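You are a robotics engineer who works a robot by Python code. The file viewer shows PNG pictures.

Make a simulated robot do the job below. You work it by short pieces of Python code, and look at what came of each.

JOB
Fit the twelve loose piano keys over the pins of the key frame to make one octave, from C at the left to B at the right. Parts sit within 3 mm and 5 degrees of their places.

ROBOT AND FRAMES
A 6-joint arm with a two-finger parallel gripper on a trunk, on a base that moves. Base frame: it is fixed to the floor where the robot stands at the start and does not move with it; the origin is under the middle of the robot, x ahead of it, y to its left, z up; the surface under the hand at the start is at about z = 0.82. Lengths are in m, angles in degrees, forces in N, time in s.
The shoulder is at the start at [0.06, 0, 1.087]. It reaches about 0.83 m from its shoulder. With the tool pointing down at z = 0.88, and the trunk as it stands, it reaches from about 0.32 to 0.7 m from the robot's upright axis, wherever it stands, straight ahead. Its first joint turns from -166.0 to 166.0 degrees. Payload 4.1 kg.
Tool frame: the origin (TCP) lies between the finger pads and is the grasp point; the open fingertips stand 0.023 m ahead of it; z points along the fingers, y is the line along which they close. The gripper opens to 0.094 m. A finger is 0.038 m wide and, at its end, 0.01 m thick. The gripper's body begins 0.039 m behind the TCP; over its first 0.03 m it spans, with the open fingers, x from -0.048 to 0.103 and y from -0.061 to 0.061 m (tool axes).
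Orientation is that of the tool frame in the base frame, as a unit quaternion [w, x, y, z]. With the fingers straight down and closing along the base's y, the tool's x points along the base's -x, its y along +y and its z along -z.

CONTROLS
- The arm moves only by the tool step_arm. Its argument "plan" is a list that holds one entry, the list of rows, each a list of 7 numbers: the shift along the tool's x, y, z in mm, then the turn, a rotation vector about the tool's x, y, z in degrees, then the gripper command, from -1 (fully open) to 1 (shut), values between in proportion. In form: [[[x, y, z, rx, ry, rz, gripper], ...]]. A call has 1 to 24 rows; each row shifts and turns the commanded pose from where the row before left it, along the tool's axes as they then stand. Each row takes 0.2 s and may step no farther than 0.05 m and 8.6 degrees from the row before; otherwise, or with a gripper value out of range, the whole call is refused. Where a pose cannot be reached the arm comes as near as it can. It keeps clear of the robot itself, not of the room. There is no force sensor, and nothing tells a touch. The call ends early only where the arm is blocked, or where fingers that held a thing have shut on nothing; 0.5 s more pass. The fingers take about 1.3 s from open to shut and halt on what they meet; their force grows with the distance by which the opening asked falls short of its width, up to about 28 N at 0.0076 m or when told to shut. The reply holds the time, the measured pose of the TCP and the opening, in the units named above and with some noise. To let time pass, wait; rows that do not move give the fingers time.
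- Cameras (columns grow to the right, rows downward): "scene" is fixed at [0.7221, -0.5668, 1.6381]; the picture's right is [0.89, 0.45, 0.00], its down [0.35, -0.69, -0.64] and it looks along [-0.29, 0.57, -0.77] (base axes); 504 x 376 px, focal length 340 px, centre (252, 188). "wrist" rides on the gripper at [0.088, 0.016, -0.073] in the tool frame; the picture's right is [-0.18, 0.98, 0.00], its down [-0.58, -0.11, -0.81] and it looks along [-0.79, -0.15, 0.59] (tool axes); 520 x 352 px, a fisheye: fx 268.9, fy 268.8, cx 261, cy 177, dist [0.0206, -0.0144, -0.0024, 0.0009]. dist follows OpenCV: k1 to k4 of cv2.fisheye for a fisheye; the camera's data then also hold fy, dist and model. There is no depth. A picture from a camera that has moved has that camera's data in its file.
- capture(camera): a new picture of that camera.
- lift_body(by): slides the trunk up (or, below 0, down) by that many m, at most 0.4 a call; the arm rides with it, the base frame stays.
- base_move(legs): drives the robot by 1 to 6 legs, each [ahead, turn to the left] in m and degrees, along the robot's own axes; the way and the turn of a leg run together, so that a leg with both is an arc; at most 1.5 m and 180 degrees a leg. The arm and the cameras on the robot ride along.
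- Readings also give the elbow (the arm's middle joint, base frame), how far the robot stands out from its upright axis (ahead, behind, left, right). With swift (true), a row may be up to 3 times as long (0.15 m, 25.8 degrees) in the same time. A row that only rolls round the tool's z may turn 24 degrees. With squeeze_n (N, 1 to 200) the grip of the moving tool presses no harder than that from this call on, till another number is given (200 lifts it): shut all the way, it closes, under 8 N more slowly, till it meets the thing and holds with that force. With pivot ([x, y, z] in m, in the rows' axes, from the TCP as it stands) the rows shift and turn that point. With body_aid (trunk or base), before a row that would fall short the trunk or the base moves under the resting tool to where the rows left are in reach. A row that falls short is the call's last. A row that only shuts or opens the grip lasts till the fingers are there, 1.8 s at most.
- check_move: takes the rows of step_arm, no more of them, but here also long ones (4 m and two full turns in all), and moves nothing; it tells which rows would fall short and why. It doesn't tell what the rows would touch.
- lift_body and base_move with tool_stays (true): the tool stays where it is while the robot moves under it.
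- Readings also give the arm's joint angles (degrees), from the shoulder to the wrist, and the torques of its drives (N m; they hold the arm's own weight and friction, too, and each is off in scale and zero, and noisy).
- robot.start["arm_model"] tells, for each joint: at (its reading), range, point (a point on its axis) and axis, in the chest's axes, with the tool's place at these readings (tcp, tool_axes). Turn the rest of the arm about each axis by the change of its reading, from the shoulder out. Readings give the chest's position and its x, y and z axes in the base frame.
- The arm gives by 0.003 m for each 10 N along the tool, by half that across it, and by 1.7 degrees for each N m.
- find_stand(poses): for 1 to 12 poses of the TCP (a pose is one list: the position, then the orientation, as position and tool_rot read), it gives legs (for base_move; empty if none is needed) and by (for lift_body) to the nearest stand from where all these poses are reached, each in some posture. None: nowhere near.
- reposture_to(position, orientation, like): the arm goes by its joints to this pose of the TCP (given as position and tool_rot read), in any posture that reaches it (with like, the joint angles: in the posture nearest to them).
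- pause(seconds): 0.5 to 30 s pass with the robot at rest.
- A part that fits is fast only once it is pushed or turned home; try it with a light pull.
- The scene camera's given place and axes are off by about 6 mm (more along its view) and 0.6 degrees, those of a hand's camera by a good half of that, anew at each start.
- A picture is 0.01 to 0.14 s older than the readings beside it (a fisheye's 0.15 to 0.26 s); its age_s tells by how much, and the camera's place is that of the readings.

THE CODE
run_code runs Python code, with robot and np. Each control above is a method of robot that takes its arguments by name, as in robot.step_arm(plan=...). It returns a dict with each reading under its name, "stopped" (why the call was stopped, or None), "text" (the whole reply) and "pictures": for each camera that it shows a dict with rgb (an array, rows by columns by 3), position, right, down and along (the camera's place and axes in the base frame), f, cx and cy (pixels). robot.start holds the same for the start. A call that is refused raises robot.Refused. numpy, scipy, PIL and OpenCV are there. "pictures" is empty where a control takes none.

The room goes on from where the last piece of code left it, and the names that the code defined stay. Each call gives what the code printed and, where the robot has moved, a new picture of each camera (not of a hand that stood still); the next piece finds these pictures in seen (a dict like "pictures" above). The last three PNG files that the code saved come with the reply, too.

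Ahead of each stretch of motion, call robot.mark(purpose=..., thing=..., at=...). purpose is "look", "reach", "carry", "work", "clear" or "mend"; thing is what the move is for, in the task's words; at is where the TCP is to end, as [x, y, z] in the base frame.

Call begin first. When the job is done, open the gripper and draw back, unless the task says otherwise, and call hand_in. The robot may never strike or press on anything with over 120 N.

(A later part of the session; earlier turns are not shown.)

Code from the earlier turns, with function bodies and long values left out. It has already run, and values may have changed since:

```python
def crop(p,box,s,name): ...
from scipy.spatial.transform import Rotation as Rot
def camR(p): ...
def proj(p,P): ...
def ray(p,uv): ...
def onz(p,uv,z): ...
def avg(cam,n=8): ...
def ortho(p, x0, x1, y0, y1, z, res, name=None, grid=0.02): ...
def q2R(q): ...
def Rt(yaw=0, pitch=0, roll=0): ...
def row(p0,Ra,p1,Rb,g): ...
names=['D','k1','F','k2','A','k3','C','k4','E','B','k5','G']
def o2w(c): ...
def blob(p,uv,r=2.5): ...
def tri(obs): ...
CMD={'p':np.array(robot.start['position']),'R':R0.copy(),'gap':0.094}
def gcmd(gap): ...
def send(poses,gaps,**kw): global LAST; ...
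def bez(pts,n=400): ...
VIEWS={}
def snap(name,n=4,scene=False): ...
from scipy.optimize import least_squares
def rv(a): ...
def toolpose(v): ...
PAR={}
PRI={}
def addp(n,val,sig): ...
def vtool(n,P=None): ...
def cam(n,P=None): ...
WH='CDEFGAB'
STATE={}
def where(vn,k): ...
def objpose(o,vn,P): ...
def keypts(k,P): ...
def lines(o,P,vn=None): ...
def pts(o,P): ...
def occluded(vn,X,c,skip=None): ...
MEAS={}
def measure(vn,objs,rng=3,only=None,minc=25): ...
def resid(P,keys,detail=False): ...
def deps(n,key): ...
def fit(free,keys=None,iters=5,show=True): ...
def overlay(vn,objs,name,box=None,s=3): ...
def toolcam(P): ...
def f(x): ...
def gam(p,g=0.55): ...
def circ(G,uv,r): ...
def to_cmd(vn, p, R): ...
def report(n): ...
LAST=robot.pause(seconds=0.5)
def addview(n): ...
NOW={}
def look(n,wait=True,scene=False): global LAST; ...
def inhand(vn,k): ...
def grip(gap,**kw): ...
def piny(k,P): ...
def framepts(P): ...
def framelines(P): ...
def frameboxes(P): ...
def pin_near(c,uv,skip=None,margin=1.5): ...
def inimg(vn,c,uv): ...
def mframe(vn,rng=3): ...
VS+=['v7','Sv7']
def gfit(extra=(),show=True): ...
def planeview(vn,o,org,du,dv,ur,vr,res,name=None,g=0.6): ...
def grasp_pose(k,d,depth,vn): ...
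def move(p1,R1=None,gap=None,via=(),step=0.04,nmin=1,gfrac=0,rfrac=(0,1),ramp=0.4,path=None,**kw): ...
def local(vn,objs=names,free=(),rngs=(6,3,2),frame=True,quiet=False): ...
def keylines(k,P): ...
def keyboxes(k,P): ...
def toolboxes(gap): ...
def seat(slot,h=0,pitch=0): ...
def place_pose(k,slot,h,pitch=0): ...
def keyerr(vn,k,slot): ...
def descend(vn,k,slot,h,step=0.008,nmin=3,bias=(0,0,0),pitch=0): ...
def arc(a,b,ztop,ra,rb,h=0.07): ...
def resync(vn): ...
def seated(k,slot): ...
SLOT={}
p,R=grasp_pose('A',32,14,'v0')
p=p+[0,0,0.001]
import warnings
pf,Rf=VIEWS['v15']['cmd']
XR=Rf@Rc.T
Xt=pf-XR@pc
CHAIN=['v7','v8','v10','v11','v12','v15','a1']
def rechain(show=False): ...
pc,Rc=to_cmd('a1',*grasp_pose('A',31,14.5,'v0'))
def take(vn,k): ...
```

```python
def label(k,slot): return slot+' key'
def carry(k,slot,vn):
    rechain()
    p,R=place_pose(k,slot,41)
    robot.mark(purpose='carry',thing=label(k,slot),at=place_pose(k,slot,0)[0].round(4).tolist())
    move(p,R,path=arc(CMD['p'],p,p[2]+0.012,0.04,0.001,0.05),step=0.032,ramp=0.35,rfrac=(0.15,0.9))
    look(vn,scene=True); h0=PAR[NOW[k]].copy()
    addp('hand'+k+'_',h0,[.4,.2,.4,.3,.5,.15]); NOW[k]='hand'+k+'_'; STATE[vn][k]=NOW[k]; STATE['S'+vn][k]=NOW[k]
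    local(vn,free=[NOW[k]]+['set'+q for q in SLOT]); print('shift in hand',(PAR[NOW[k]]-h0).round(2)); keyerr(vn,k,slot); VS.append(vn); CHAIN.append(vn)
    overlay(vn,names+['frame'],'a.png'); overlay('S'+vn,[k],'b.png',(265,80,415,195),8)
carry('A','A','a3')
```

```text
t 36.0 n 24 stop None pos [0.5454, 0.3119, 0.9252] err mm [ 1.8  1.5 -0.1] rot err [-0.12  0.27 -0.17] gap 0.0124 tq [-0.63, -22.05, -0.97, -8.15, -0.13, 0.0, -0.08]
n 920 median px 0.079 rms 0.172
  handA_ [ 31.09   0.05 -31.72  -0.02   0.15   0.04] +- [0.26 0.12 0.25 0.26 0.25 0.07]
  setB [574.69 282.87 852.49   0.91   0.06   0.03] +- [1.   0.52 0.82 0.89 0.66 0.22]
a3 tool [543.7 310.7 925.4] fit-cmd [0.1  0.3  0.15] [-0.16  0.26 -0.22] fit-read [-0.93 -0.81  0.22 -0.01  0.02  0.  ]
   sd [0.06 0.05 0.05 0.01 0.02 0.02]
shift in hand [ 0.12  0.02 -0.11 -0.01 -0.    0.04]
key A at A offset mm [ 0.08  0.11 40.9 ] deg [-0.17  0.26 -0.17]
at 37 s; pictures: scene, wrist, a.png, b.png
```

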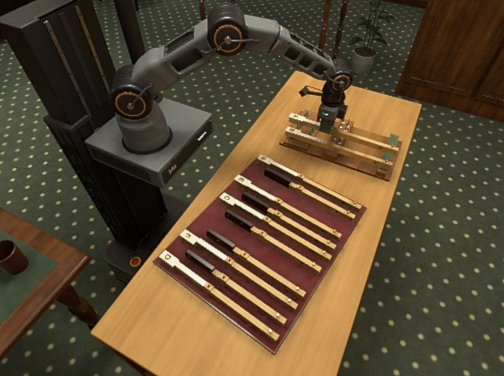

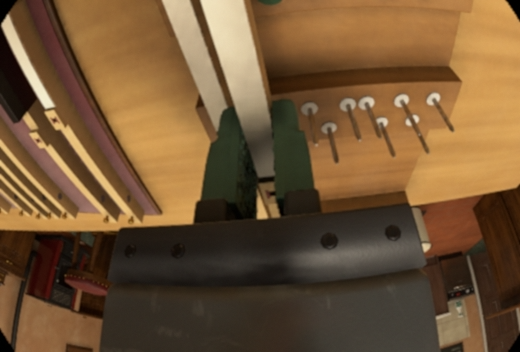

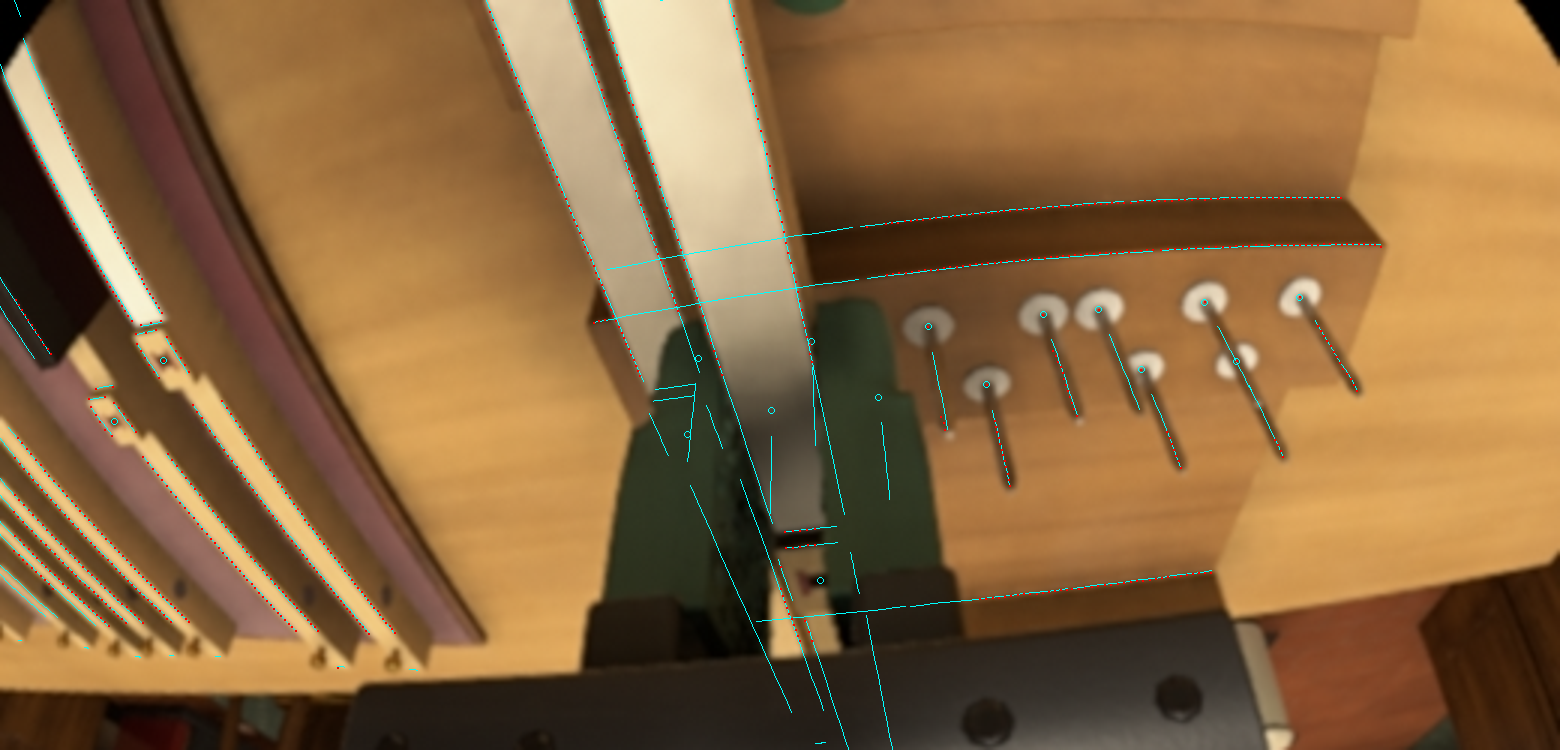

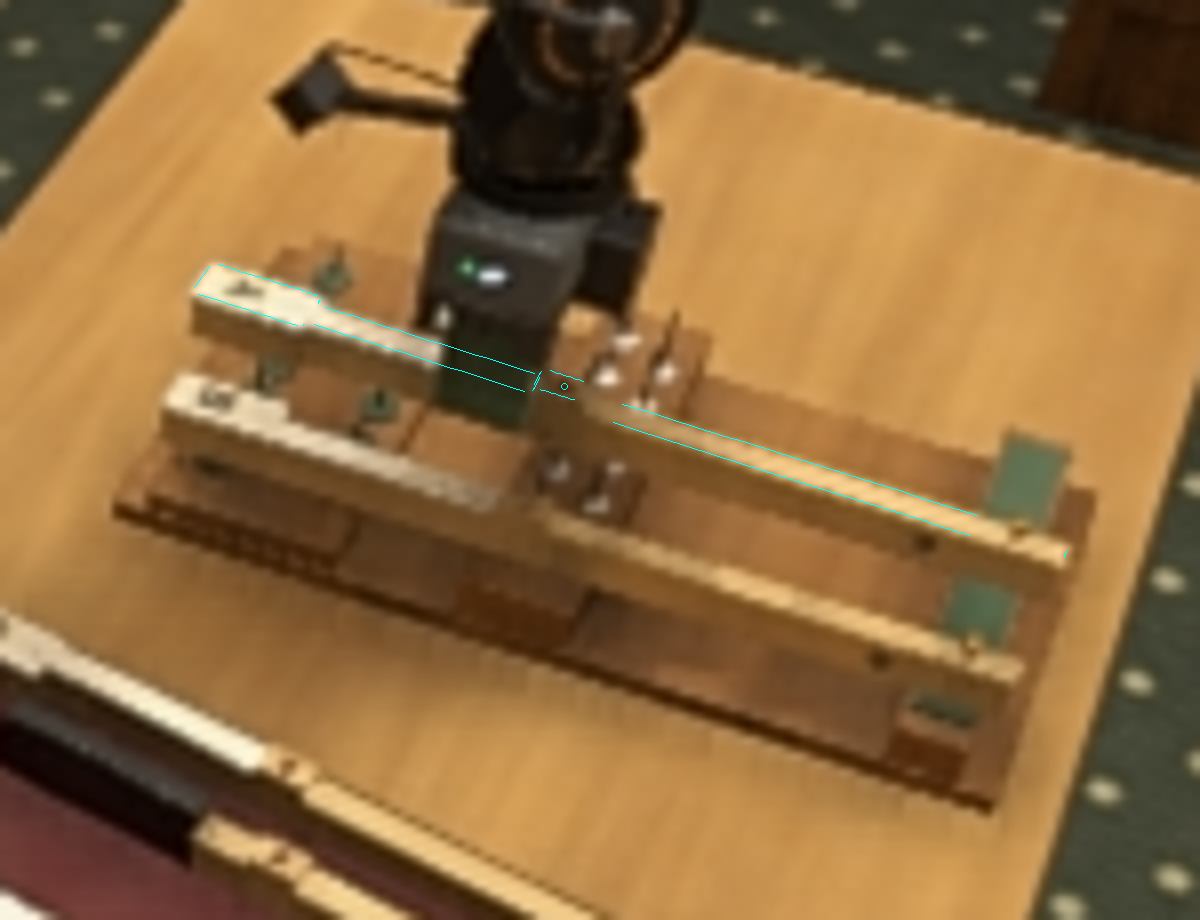

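```python
def check(vn,k,slot):
    h0=PAR[NOW[k]].copy(); nm='hand'+k+vn; addp(nm,h0,[.4,.2,.6,.3,1,.2]); NOW[k]=nm
    look(vn,scene=True); local(vn,free=[nm]+['set'+q for q in SLOT],quiet=True); report(vn); print('shift in hand',(PAR[nm]-h0).round(2),'tq',VIEWS[vn]['tq']); e=keyerr(vn,k,slot); VS.append(vn)
    overlay(vn,names+['frame'],'a.png'); overlay('S'+vn,[k],'b.png',(265,80,415,195),8); return e
move(CMD['p']+[0,0,-0.0412],step=0.011,ramp=0.3)
e=check('a4','A','A')
```

```text
t 38.0 n 6 stop None pos [0.5439, 0.3105, 0.8845] err mm [0.3 0.1 0.4] rot err [-0.01  0.04 -0.05] gap 0.0124 tq [0.85, -21.71, -0.81, -7.75, -0.15, 0.03, -0.06]
a4 tool [544.  310.2 884.9] fit-cmd [ 0.48 -0.23  0.83] [-0.08  0.08 -0.1 ] fit-read [ 0.2  -0.46  0.36 -0.01 -0.04  0.06]
shift in hand [-0.05 -0.05  0.16  0.12 -0.18 -0.05] tq [0.68, -21.94, -0.94, -7.97, -0.29, -0.03, -0.05]
key A at A offset mm [ 0.51 -0.37  0.64] deg [ 0.02 -0.1  -0.11]
at 38 s; pictures: scene, wrist, a.png, b.png
```

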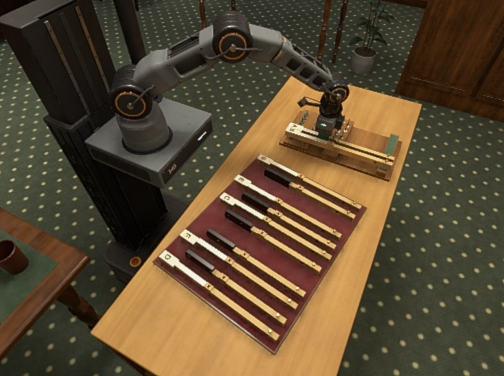

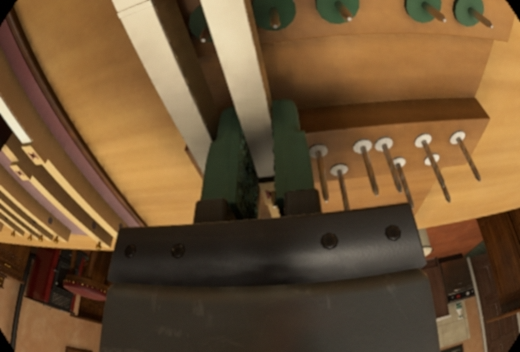

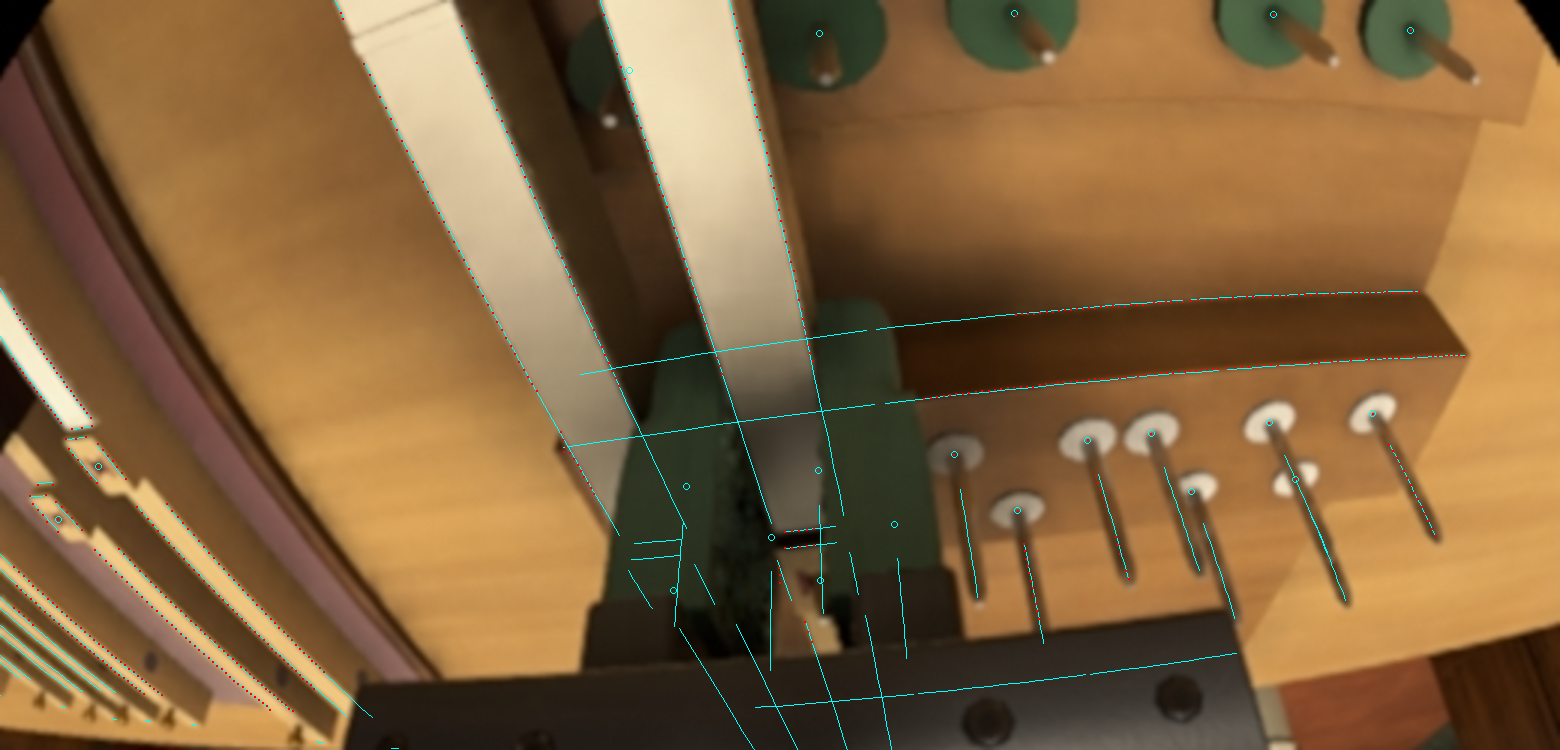

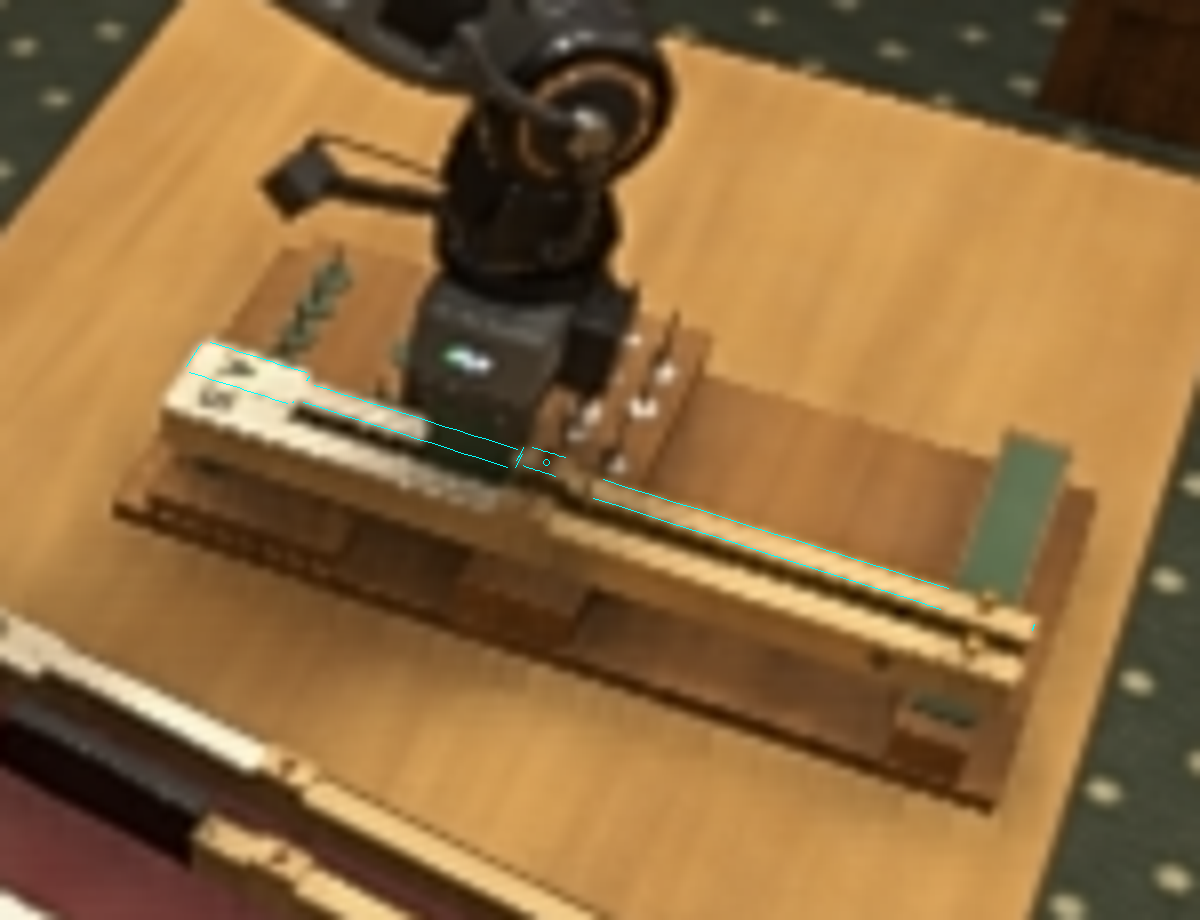

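```python
def release(k,slot,gap=0.0165):
    robot.mark(purpose='clear',thing=label(k,slot),at=CMD['p'].round(4).tolist())
    grip(gap); seated(k,slot)
def reach(k,slot,d,depth,vn,gap=0.027):
    p,R=grasp_pose(k,d,depth,'v0')
    robot.mark(purpose='reach',thing=label(k,slot),at=p.round(4).tolist())
    path=arc(CMD['p'],p,0.945,0.022,0.035,0.10); L=np.linalg.norm(np.diff(path,axis=0),axis=1).sum()
    move(p,R,gap,path=path,step=0.047,ramp=0.35,gfrac=0.06/L,rfrac=(0.05/L,1-0.06/L))
    look(vn,scene=True); local(vn,frame=False); h=inhand(vn,k); print(h.round(2),'depth',(PAR['Hw' if k in WH else 'Hk'][0]+23+h[2]).round(1)); VS.append(vn); CHAIN.append(vn)
    overlay(vn,names,'a.png'); crop(VIEWS['S'+vn],(265,90,415,195),8,'b.png')
release('A','A'); reach('G','G',31,12.5,'g1')
```

```text
t 39.4 n 1 stop None pos [0.5451, 0.3095, 0.8853] err mm [ 1.5 -0.9  1.2] rot err [-0.01  0.16 -0.17] gap 0.0161 tq [-0.62, -21.33, -0.53, -7.85, -0.03, 0.11, -0.03]
t 41.8 n 10 stop None pos [0.5065, 0.1335, 0.8596] err mm [ 1.1 -0.1  0.5] rot err [ 0.23 -0.02 -0.12] gap 0.0271 tq [-0.03, -18.23, -0.74, -6.39, 0.0, -0.01, -0.08]
g1 tool [507.  133.3 858.9] fit-cmd [ 1.65 -0.32 -0.19] [ 0.19 -0.1  -0.12] fit-read [ 0.12  0.34 -0.49 -0.03 -0.   -0.01]
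   sd [0.05 0.03 0.03 0.01 0.02 0.02]
[ 29.28   0.01 -33.85  -0.21   0.07   0.12] depth 12.7
at 42 s; pictures: scene, wrist, a.png, b.png
```

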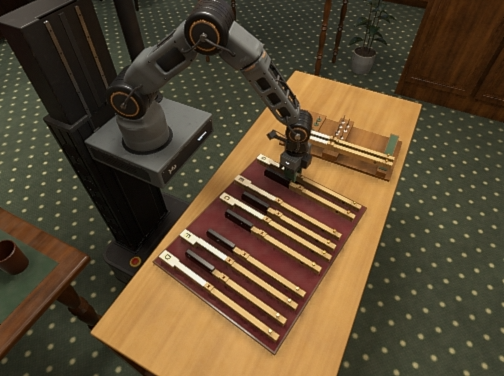

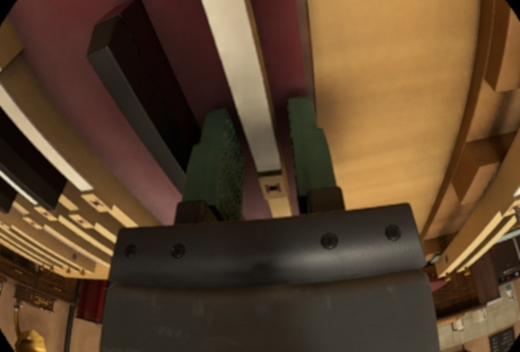

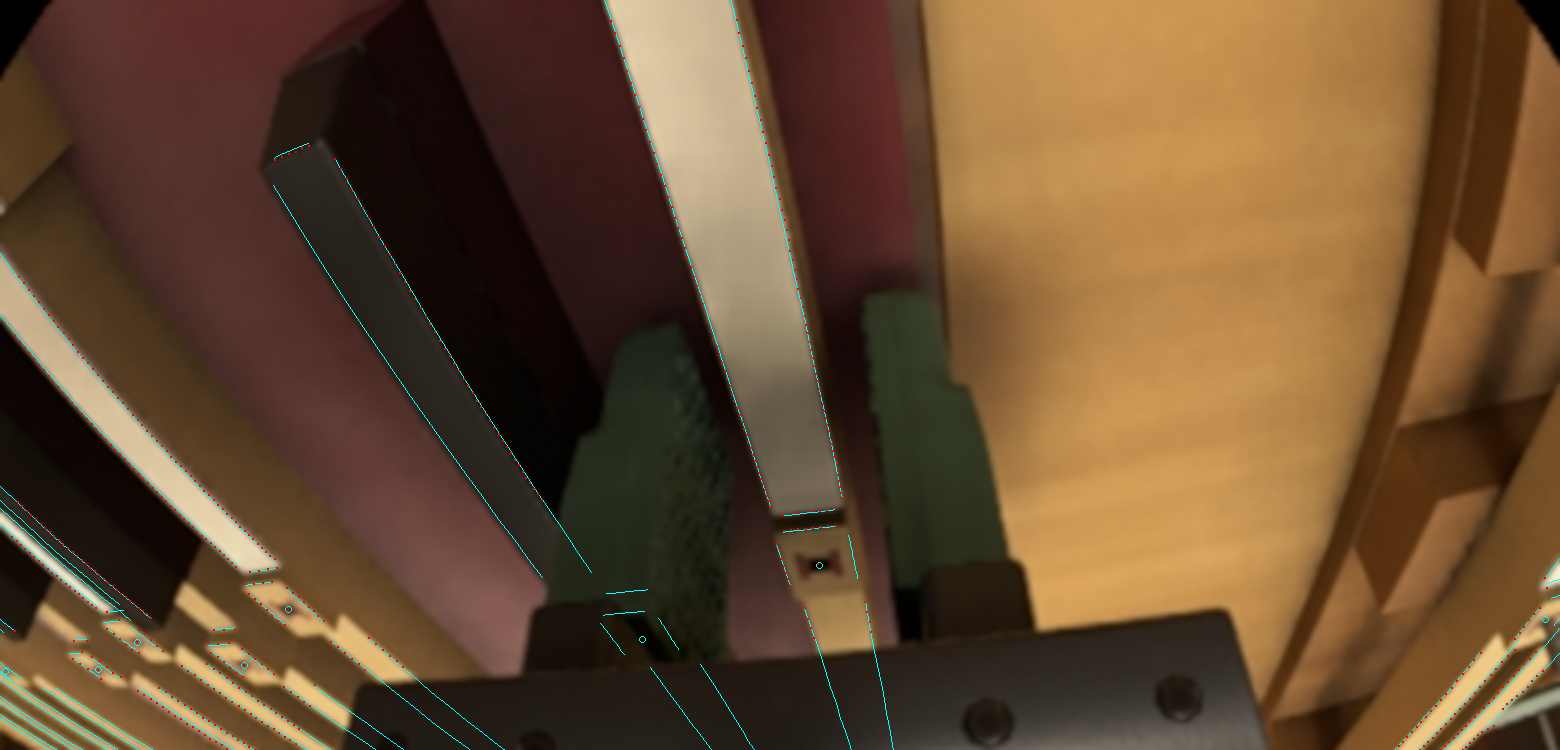

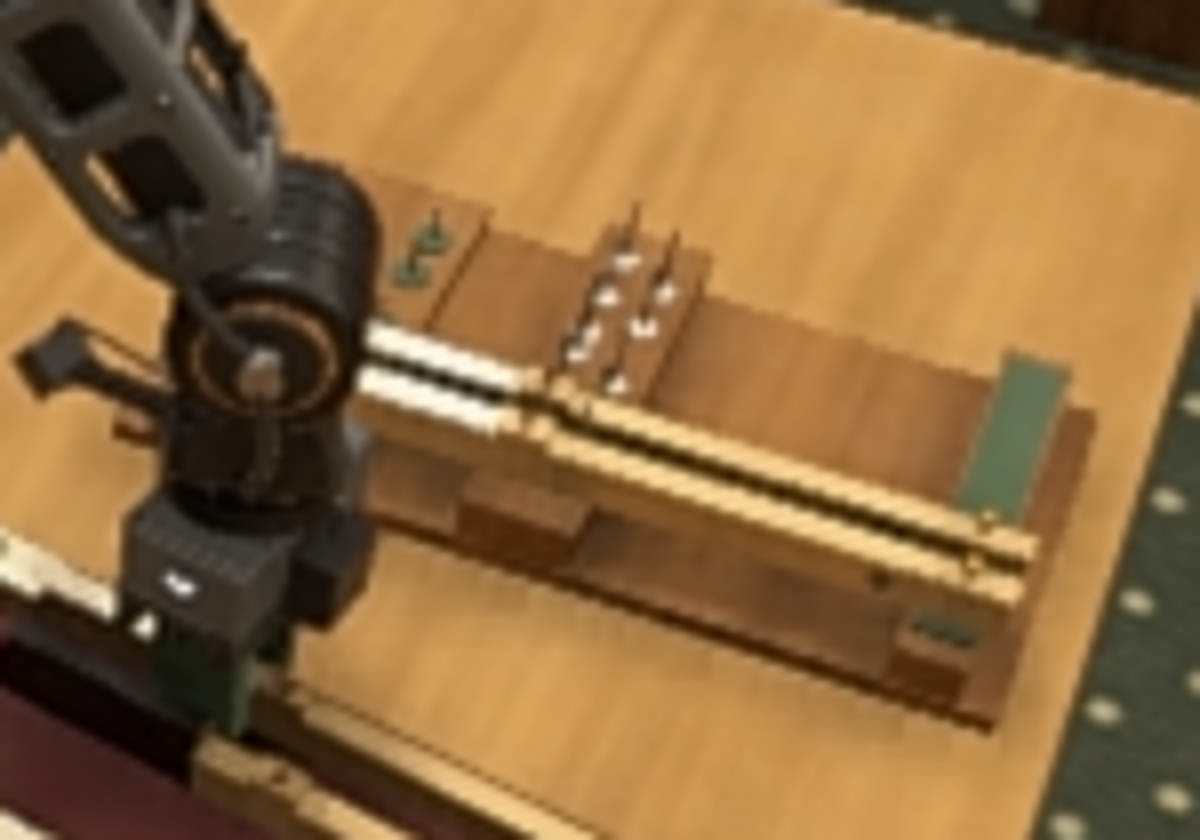

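```python
def shut(k,vn):
    grip(0.0); look(vn,wait=False); PRI['d'+vn][1][:]=[.6,.6,.6,.1,.1,.1]; take(vn,k)
shut('G','g2')
if LAST['finger_gap']>0.012: carry('G','G','g3')
```

```text
t 43.0 n 1 stop None pos [0.5065, 0.1338, 0.8598] err mm [1.1 0.2 0.7] rot err [ 0.23 -0.02 -0.12] gap 0.0124 tq [-0.14, -18.14, -0.79, -6.32, -0.05, 0.21, -0.06]
g2 tool [506.7 133.6 858.9] fit-cmd [ 1.37 -0.06 -0.24] [ 0.14 -0.09 -0.02] fit-read [-0.22  0.5  -0.44 -0.08  0.01  0.08]
   sd [0.05 0.06 0.04 0.01 0.03 0.02]
before closing [ 29.6   -0.23 -33.8   -0.15   0.07   0.02]
n 620 median px 0.193 rms 0.314
  handG [ 29.41   0.12 -34.1   -0.06   0.07   0.1 ] +- [0.15 0.09 0.12 0.18 0.09 0.04]
g2 tool [506.7 133.6 858.9] fit-cmd [ 1.37 -0.06 -0.24] [ 0.14 -0.09 -0.02] fit-read [-0.22  0.5  -0.44 -0.08  0.01  0.08]
   sd [0.05 0.06 0.04 0.01 0.03 0.02]
t 46.2 n 14 stop None pos [0.5464, 0.3392, 0.9283] err mm [1.3 1.4 0.5] rot err [ 0.05  0.07 -0.18] gap 0.0123 tq [0.09, -23.09, -0.62, -7.43, -0.08, 0.01, -0.05]
n 746 median px 0.078 rms 0.172
  handG_ [ 29.41   0.07 -34.14  -0.    -0.     0.1 ] +- [0.25 0.11 0.25 0.25 0.27 0.07]
  setB [575.55 283.44 853.18   1.21  -0.01   0.23] +- [0.55 0.46 0.6  0.48 0.47 0.28]
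  setA [574.61 310.32 853.25   0.42  -0.06   0.08] +- [1.   0.53 0.82 0.89 0.67 0.22]
g3 tool [544.4 339.  928.2] fit-cmd [-0.67  1.17  0.43] [-0.06 -0.07 -0.27] fit-read [-1.38 -0.29  1.12 -0.11 -0.03  0.  ]
   sd [0.07 0.07 0.11 0.02 0.03 0.02]
shift in hand [ 0.   -0.04 -0.03  0.06 -0.08  0.  ]
key G at G offset mm [-0.62  0.96 41.43] deg [ 0.01 -0.14 -0.27]
at 47 s; pictures: scene, wrist, a.png, b.png
```

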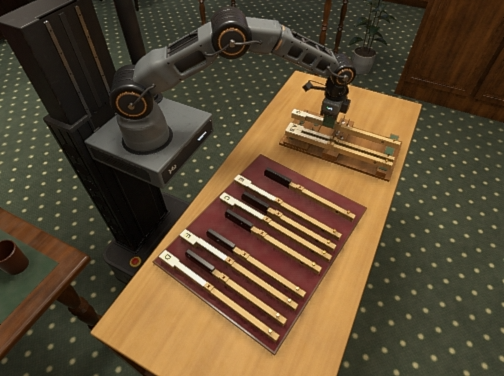

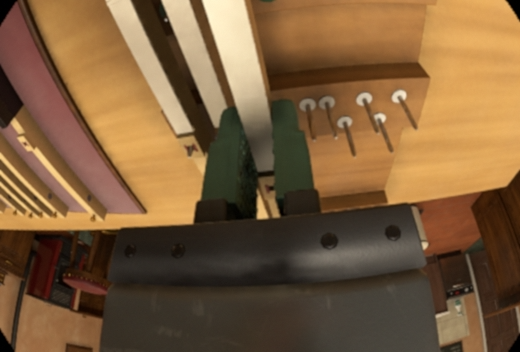

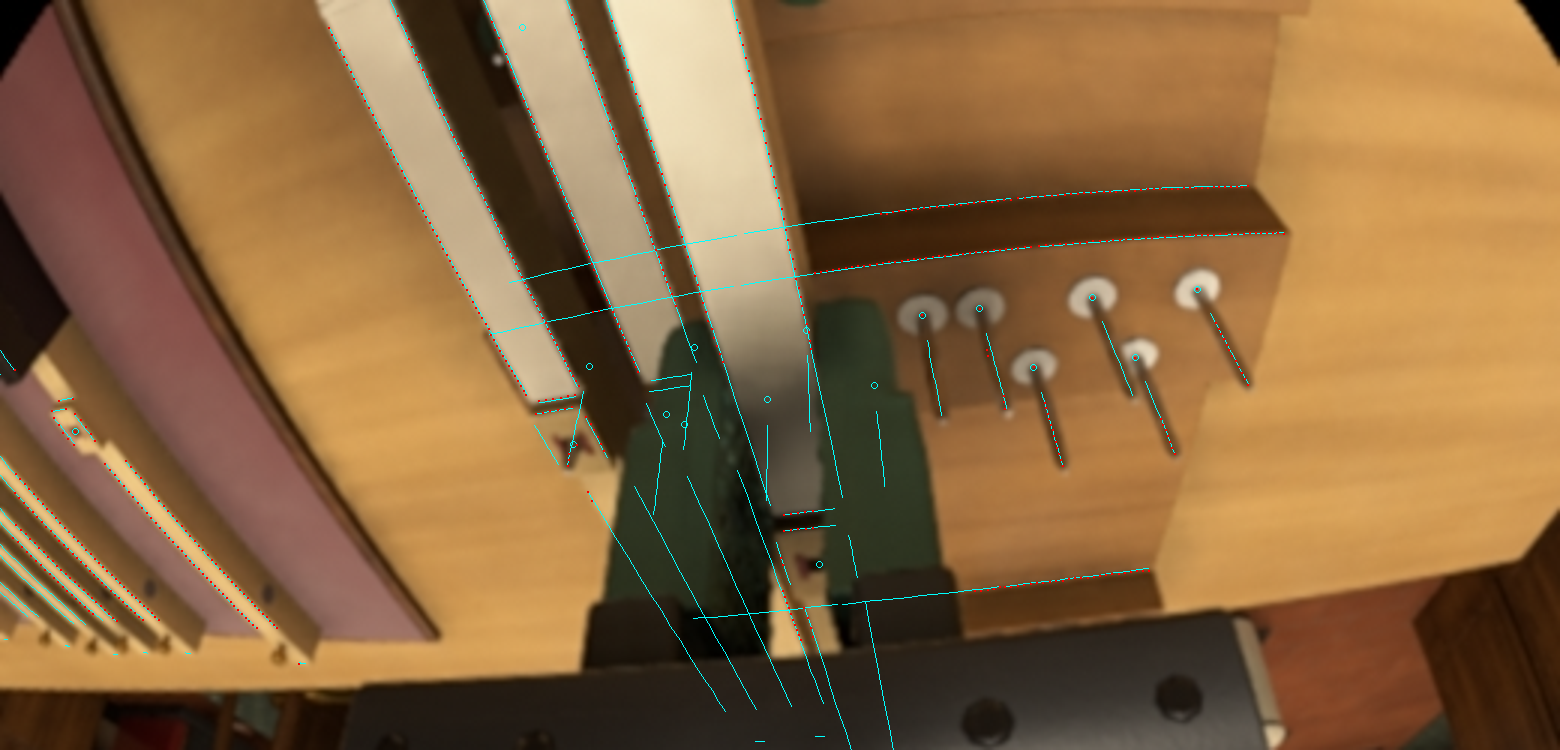

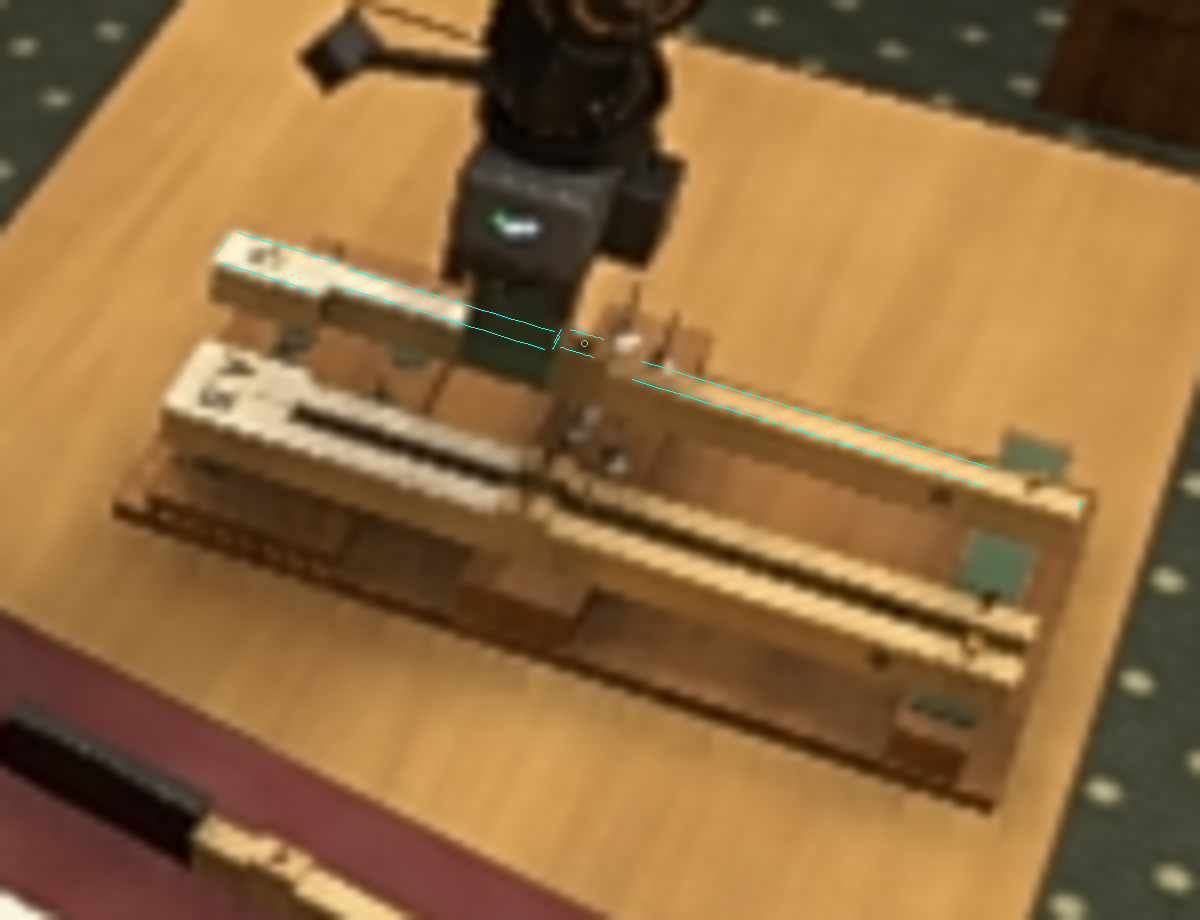

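```python
def lower(vn,k,slot,h,gain=0.55,step=0.011):
    p,R=place_pose(k,slot,h); pc,Rc=to_cmd(vn,p,R); c0=CMD['p'].copy(); Ra=CMD['R']
    xy=c0[:2]+gain*(pc-c0)[:2]; z=(pc[2]+p[2])/2; Rn=Rot.from_rotvec(gain*Rot.from_matrix(Rc@Ra.T).as_rotvec()).as_matrix()@Ra
    n=int(np.ceil((c0[2]-z)/step/0.7))+1; u=(np.arange(n)+0.5)/n; v=np.sin(np.pi/2*np.minimum(1,np.minimum(u/0.45,(1-u)/0.3)))**2; f=np.cumsum(v)/v.sum()
    r=send([(np.r_[xy,c0[2]+(z-c0[2])*x],Rn) for x in f],[CMD['gap']]*n)
    if r['stopped']:
        CMD['p']=np.array(r['position']); CMD['R']=q2R(r['tool_rot']); raise RuntimeError(r['stopped'])
lower('g3','G','G',-0.3); e=check('g4','G','G')
```

```text
t 48.3 n 7 stop None pos [0.5465, 0.3371, 0.8876] err mm [ 1.  -0.1  1.3] rot err [ 0.05 -0.01  0.02] gap 0.0123 tq [0.97, -20.33, -1.16, -6.69, -0.64, 0.33, -0.08]
g4 tool [545.5 337.6 887.3] fit-cmd [0.04 0.37 0.94] [ 0.13 -0.17 -0.04] fit-read [-0.45  0.02  0.1   0.   -0.05 -0.  ]
shift in hand [-0.05 -0.04 -0.03  0.04  0.17 -0.12] tq [1.49, -20.85, -0.69, -6.46, -0.61, 0.41, -0.11]
key G at G offset mm [ 0.43 -0.18  0.47] deg [ 0.22  0.   -0.02]
at 49 s; pictures: scene, wrist, a.png, b.png
```

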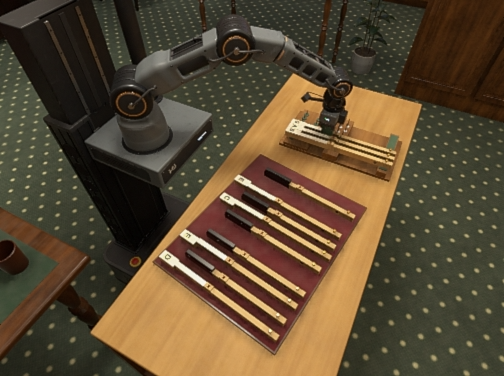

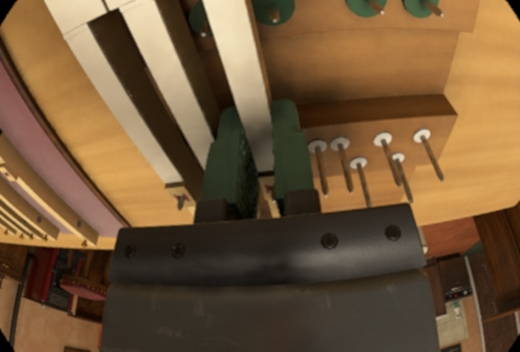

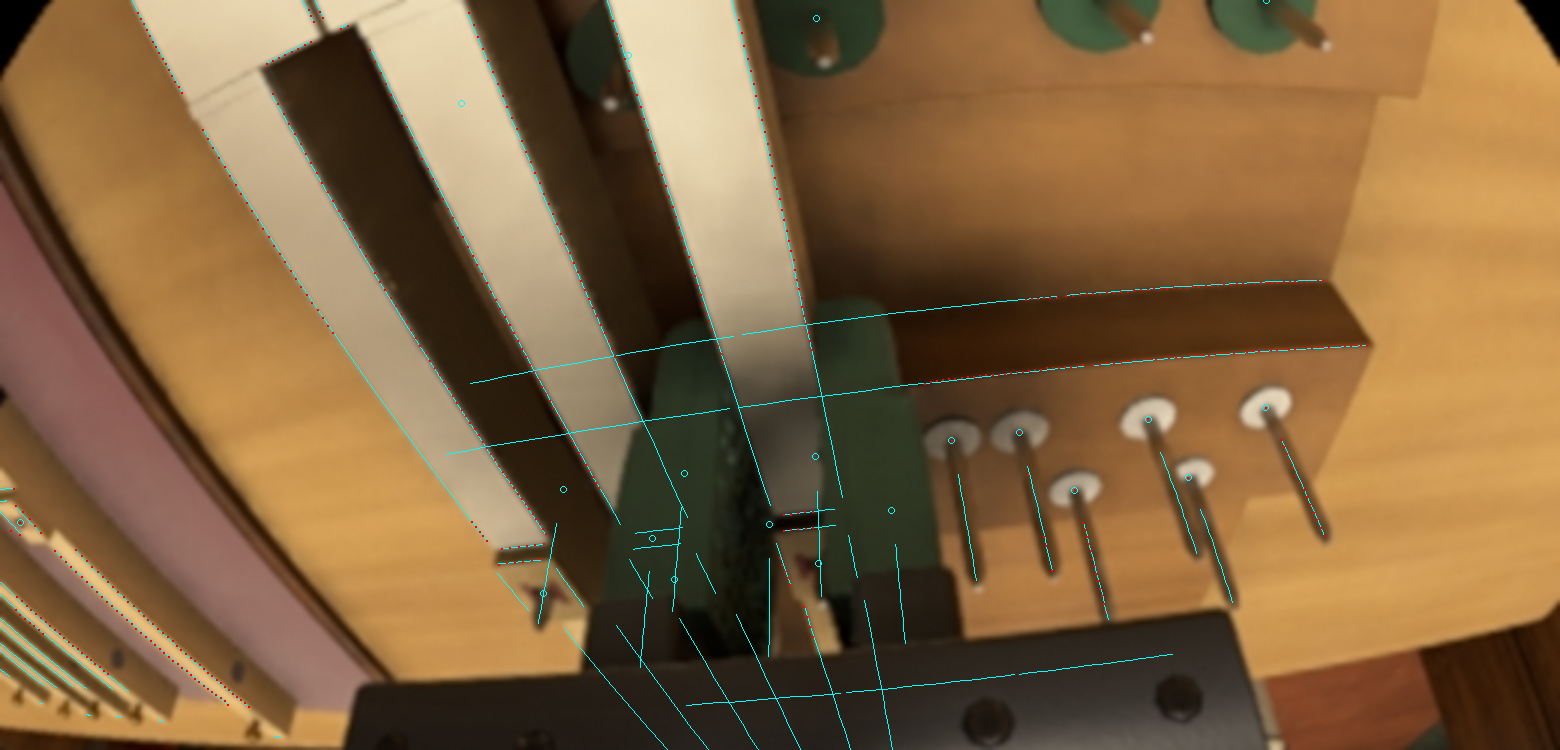

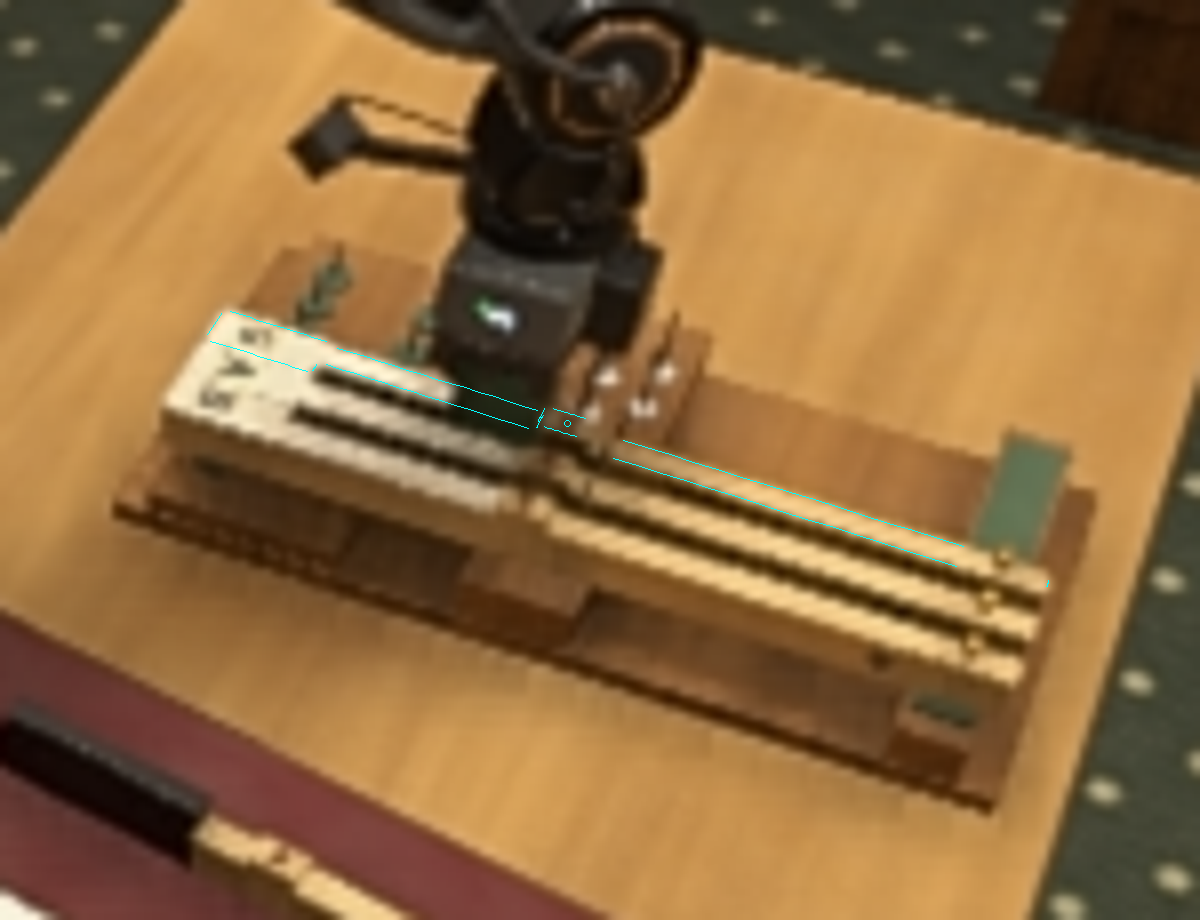

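```python
release('G','G'); reach('F','F',32,14,'f1')
h=inhand('f1','F'); assert abs(h[1])<2.5 and -34.3<h[2]<-28.5
shut('F','f2')
if LAST['finger_gap']>0.012: carry('F','F','f3')
```

```text
t 49.6 n 1 stop None pos [0.547, 0.3364, 0.8868] err mm [ 1.5 -0.8  0.5] rot err [-0.06  0.11 -0.09] gap 0.016 tq [0.01, -22.43, -0.76, -7.95, -0.13, 0.13, -0.01]
t 54.5 n 22 stop None pos [0.4485, -0.2213, 0.8576] err mm [-1.6 -1.4 -0. ] rot err [-0.02 -0.23  0.3 ] gap 0.027 tq [-0.25, -17.21, -1.01, -6.0, -0.05, 0.0, -0.01]
f1 tool [ 449.4 -220.4  856.7] fit-cmd [-0.73 -0.56 -0.88] [-0.15 -0.22  0.27] fit-read [ 0.52  0.79 -0.46 -0.09 -0.02  0.03]
   sd [0.03 0.02 0.02 0.02 0.02 0.01]
[ 32.51   0.58 -31.76   0.12   0.24  -0.27] depth 14.7
t 55.9 n 1 stop None pos [0.4488, -0.2214, 0.8573] err mm [-1.3 -1.5 -0.3] rot err [-0.12 -0.11 -0.04] gap 0.0118 tq [-0.18, -17.63, -0.95, -5.86, -0.14, 0.21, 0.01]
f2 tool [ 449.4 -220.3  856.6] fit-cmd [-0.72 -0.44 -1.  ] [-0.15 -0.18  0.01] fit-read [ 0.39  0.79 -0.85 -0.04 -0.09  0.03]
   sd [0.03 0.02 0.02 0.02 0.02 0.02]
before closing [ 32.54   0.6  -31.61   0.12   0.2   -0.01]
n 780 median px 0.169 rms 0.328
  handF [ 32.49   0.04 -31.86   0.01   0.17   0.09] +- [0.15 0.09 0.12 0.18 0.09 0.04]
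f2 tool [ 449.4 -220.3  856.6] fit-cmd [-0.72 -0.44 -1.  ] [-0.15 -0.18  0.01] fit-read [ 0.39  0.79 -0.85 -0.04 -0.09  0.03]
   sd [0.03 0.02 0.02 0.02 0.02 0.02]
at 56 s; pictures: scene, wrist, a.png, b.png
```

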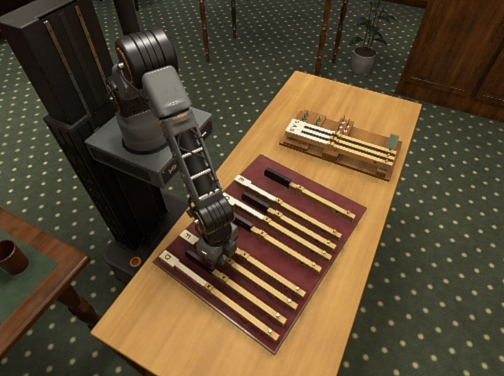

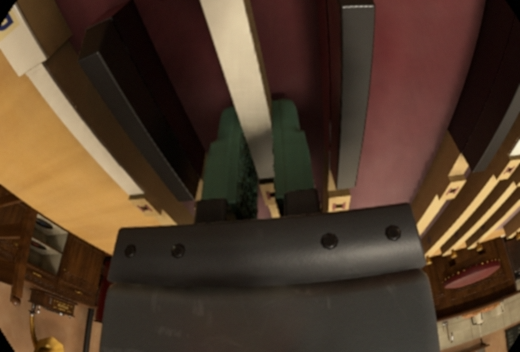

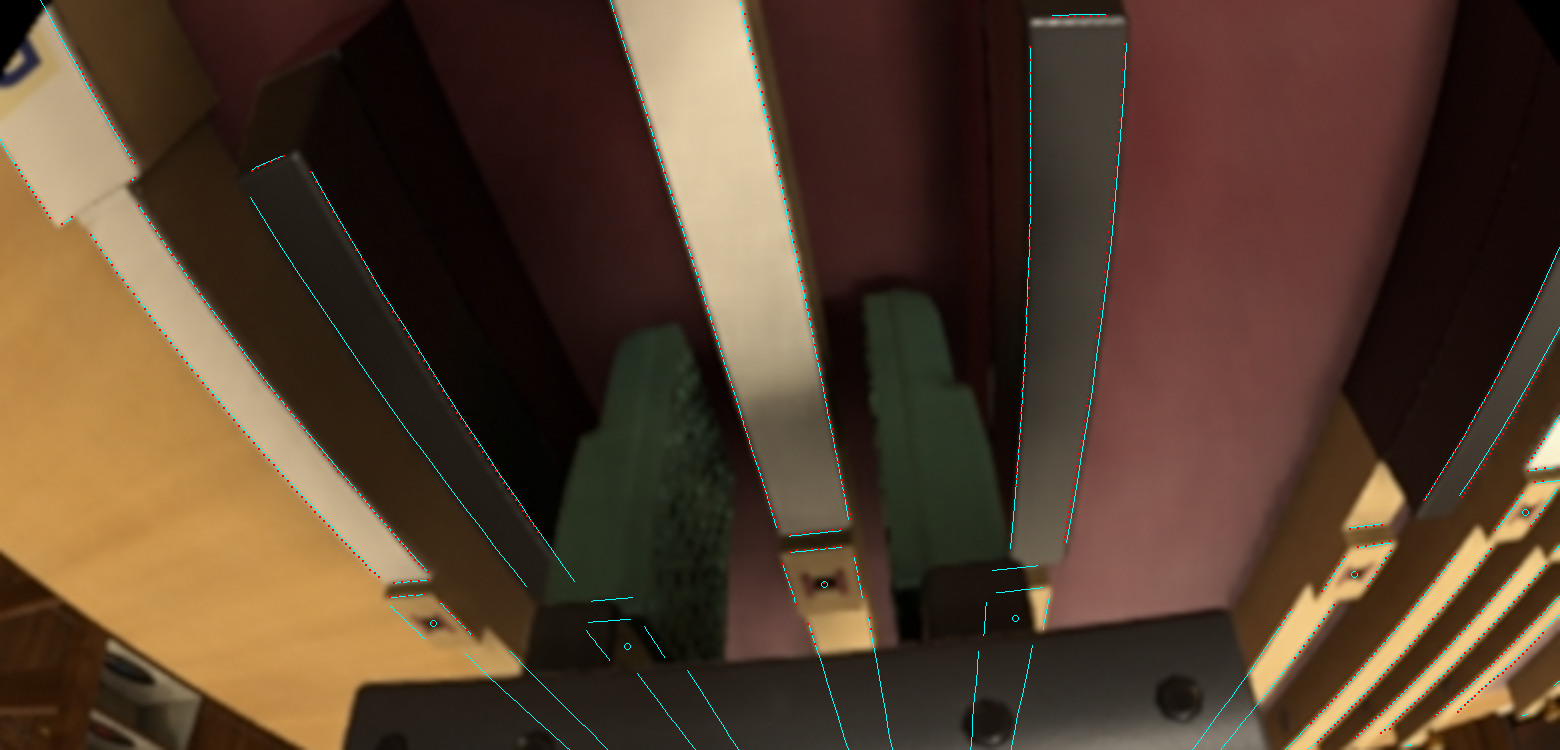

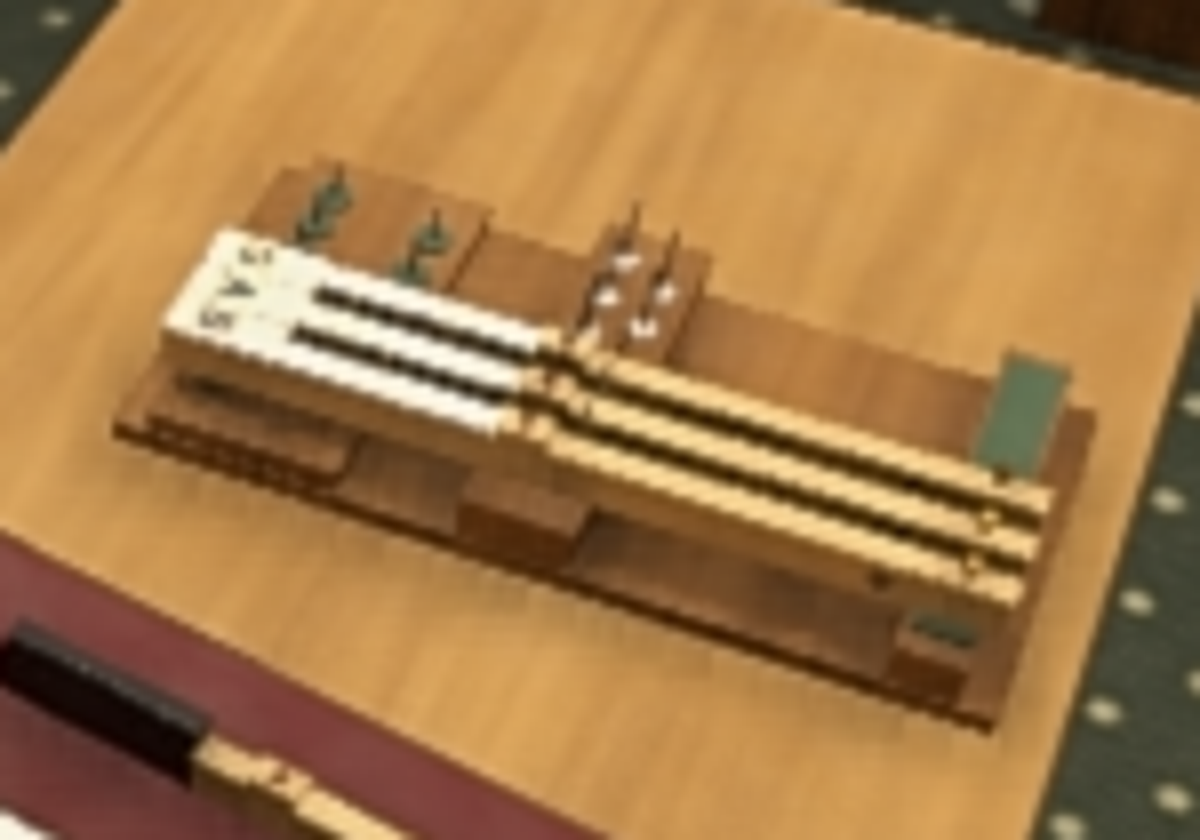

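```python
carry('F','F','f3')
```

```text
t 61.2 n 24 stop None pos [0.5432, 0.3649, 0.9239] err mm [ 1.3 -0.4 -1.6] rot err [ 0.12  0.05 -0.07] gap 0.0116 tq [-0.35, -23.55, -0.47, -8.05, -0.09, 0.08, -0.1]
n 792 median px 0.083 rms 0.192
  handF_ [ 32.64   0.1  -31.95   0.03   0.1    0.12] +- [0.27 0.12 0.25 0.26 0.25 0.07]
  setB [575.68 283.43 853.23   1.14  -0.52   0.62] +- [0.27 0.24 0.18 0.35 0.3  0.24]
  setA [575.42 310.21 853.34  -0.23  -0.35   0.3 ] +- [0.26 0.23 0.19 0.45 0.42 0.25]
  setG [574.53 338.11 852.48  -0.11   0.25   0.2 ] +- [1.   0.52 0.82 0.91 0.66 0.21]
f3 tool [542.  365.3 924.6] fit-cmd [ 0.09 -0.1  -0.93] [-0.07  0.04 -0.08] fit-read [-0.78  0.69  0.37 -0.08  0.01  0.06]
   sd [0.1  0.09 0.14 0.02 0.04 0.03]
shift in hand [ 0.15  0.05 -0.09  0.03 -0.06  0.03]
key F at F offset mm [ 0.21 -0.13 39.97] deg [-0.05 -0.02 -0.05]
at 62 s; pictures: scene, wrist, a.png, b.png
```

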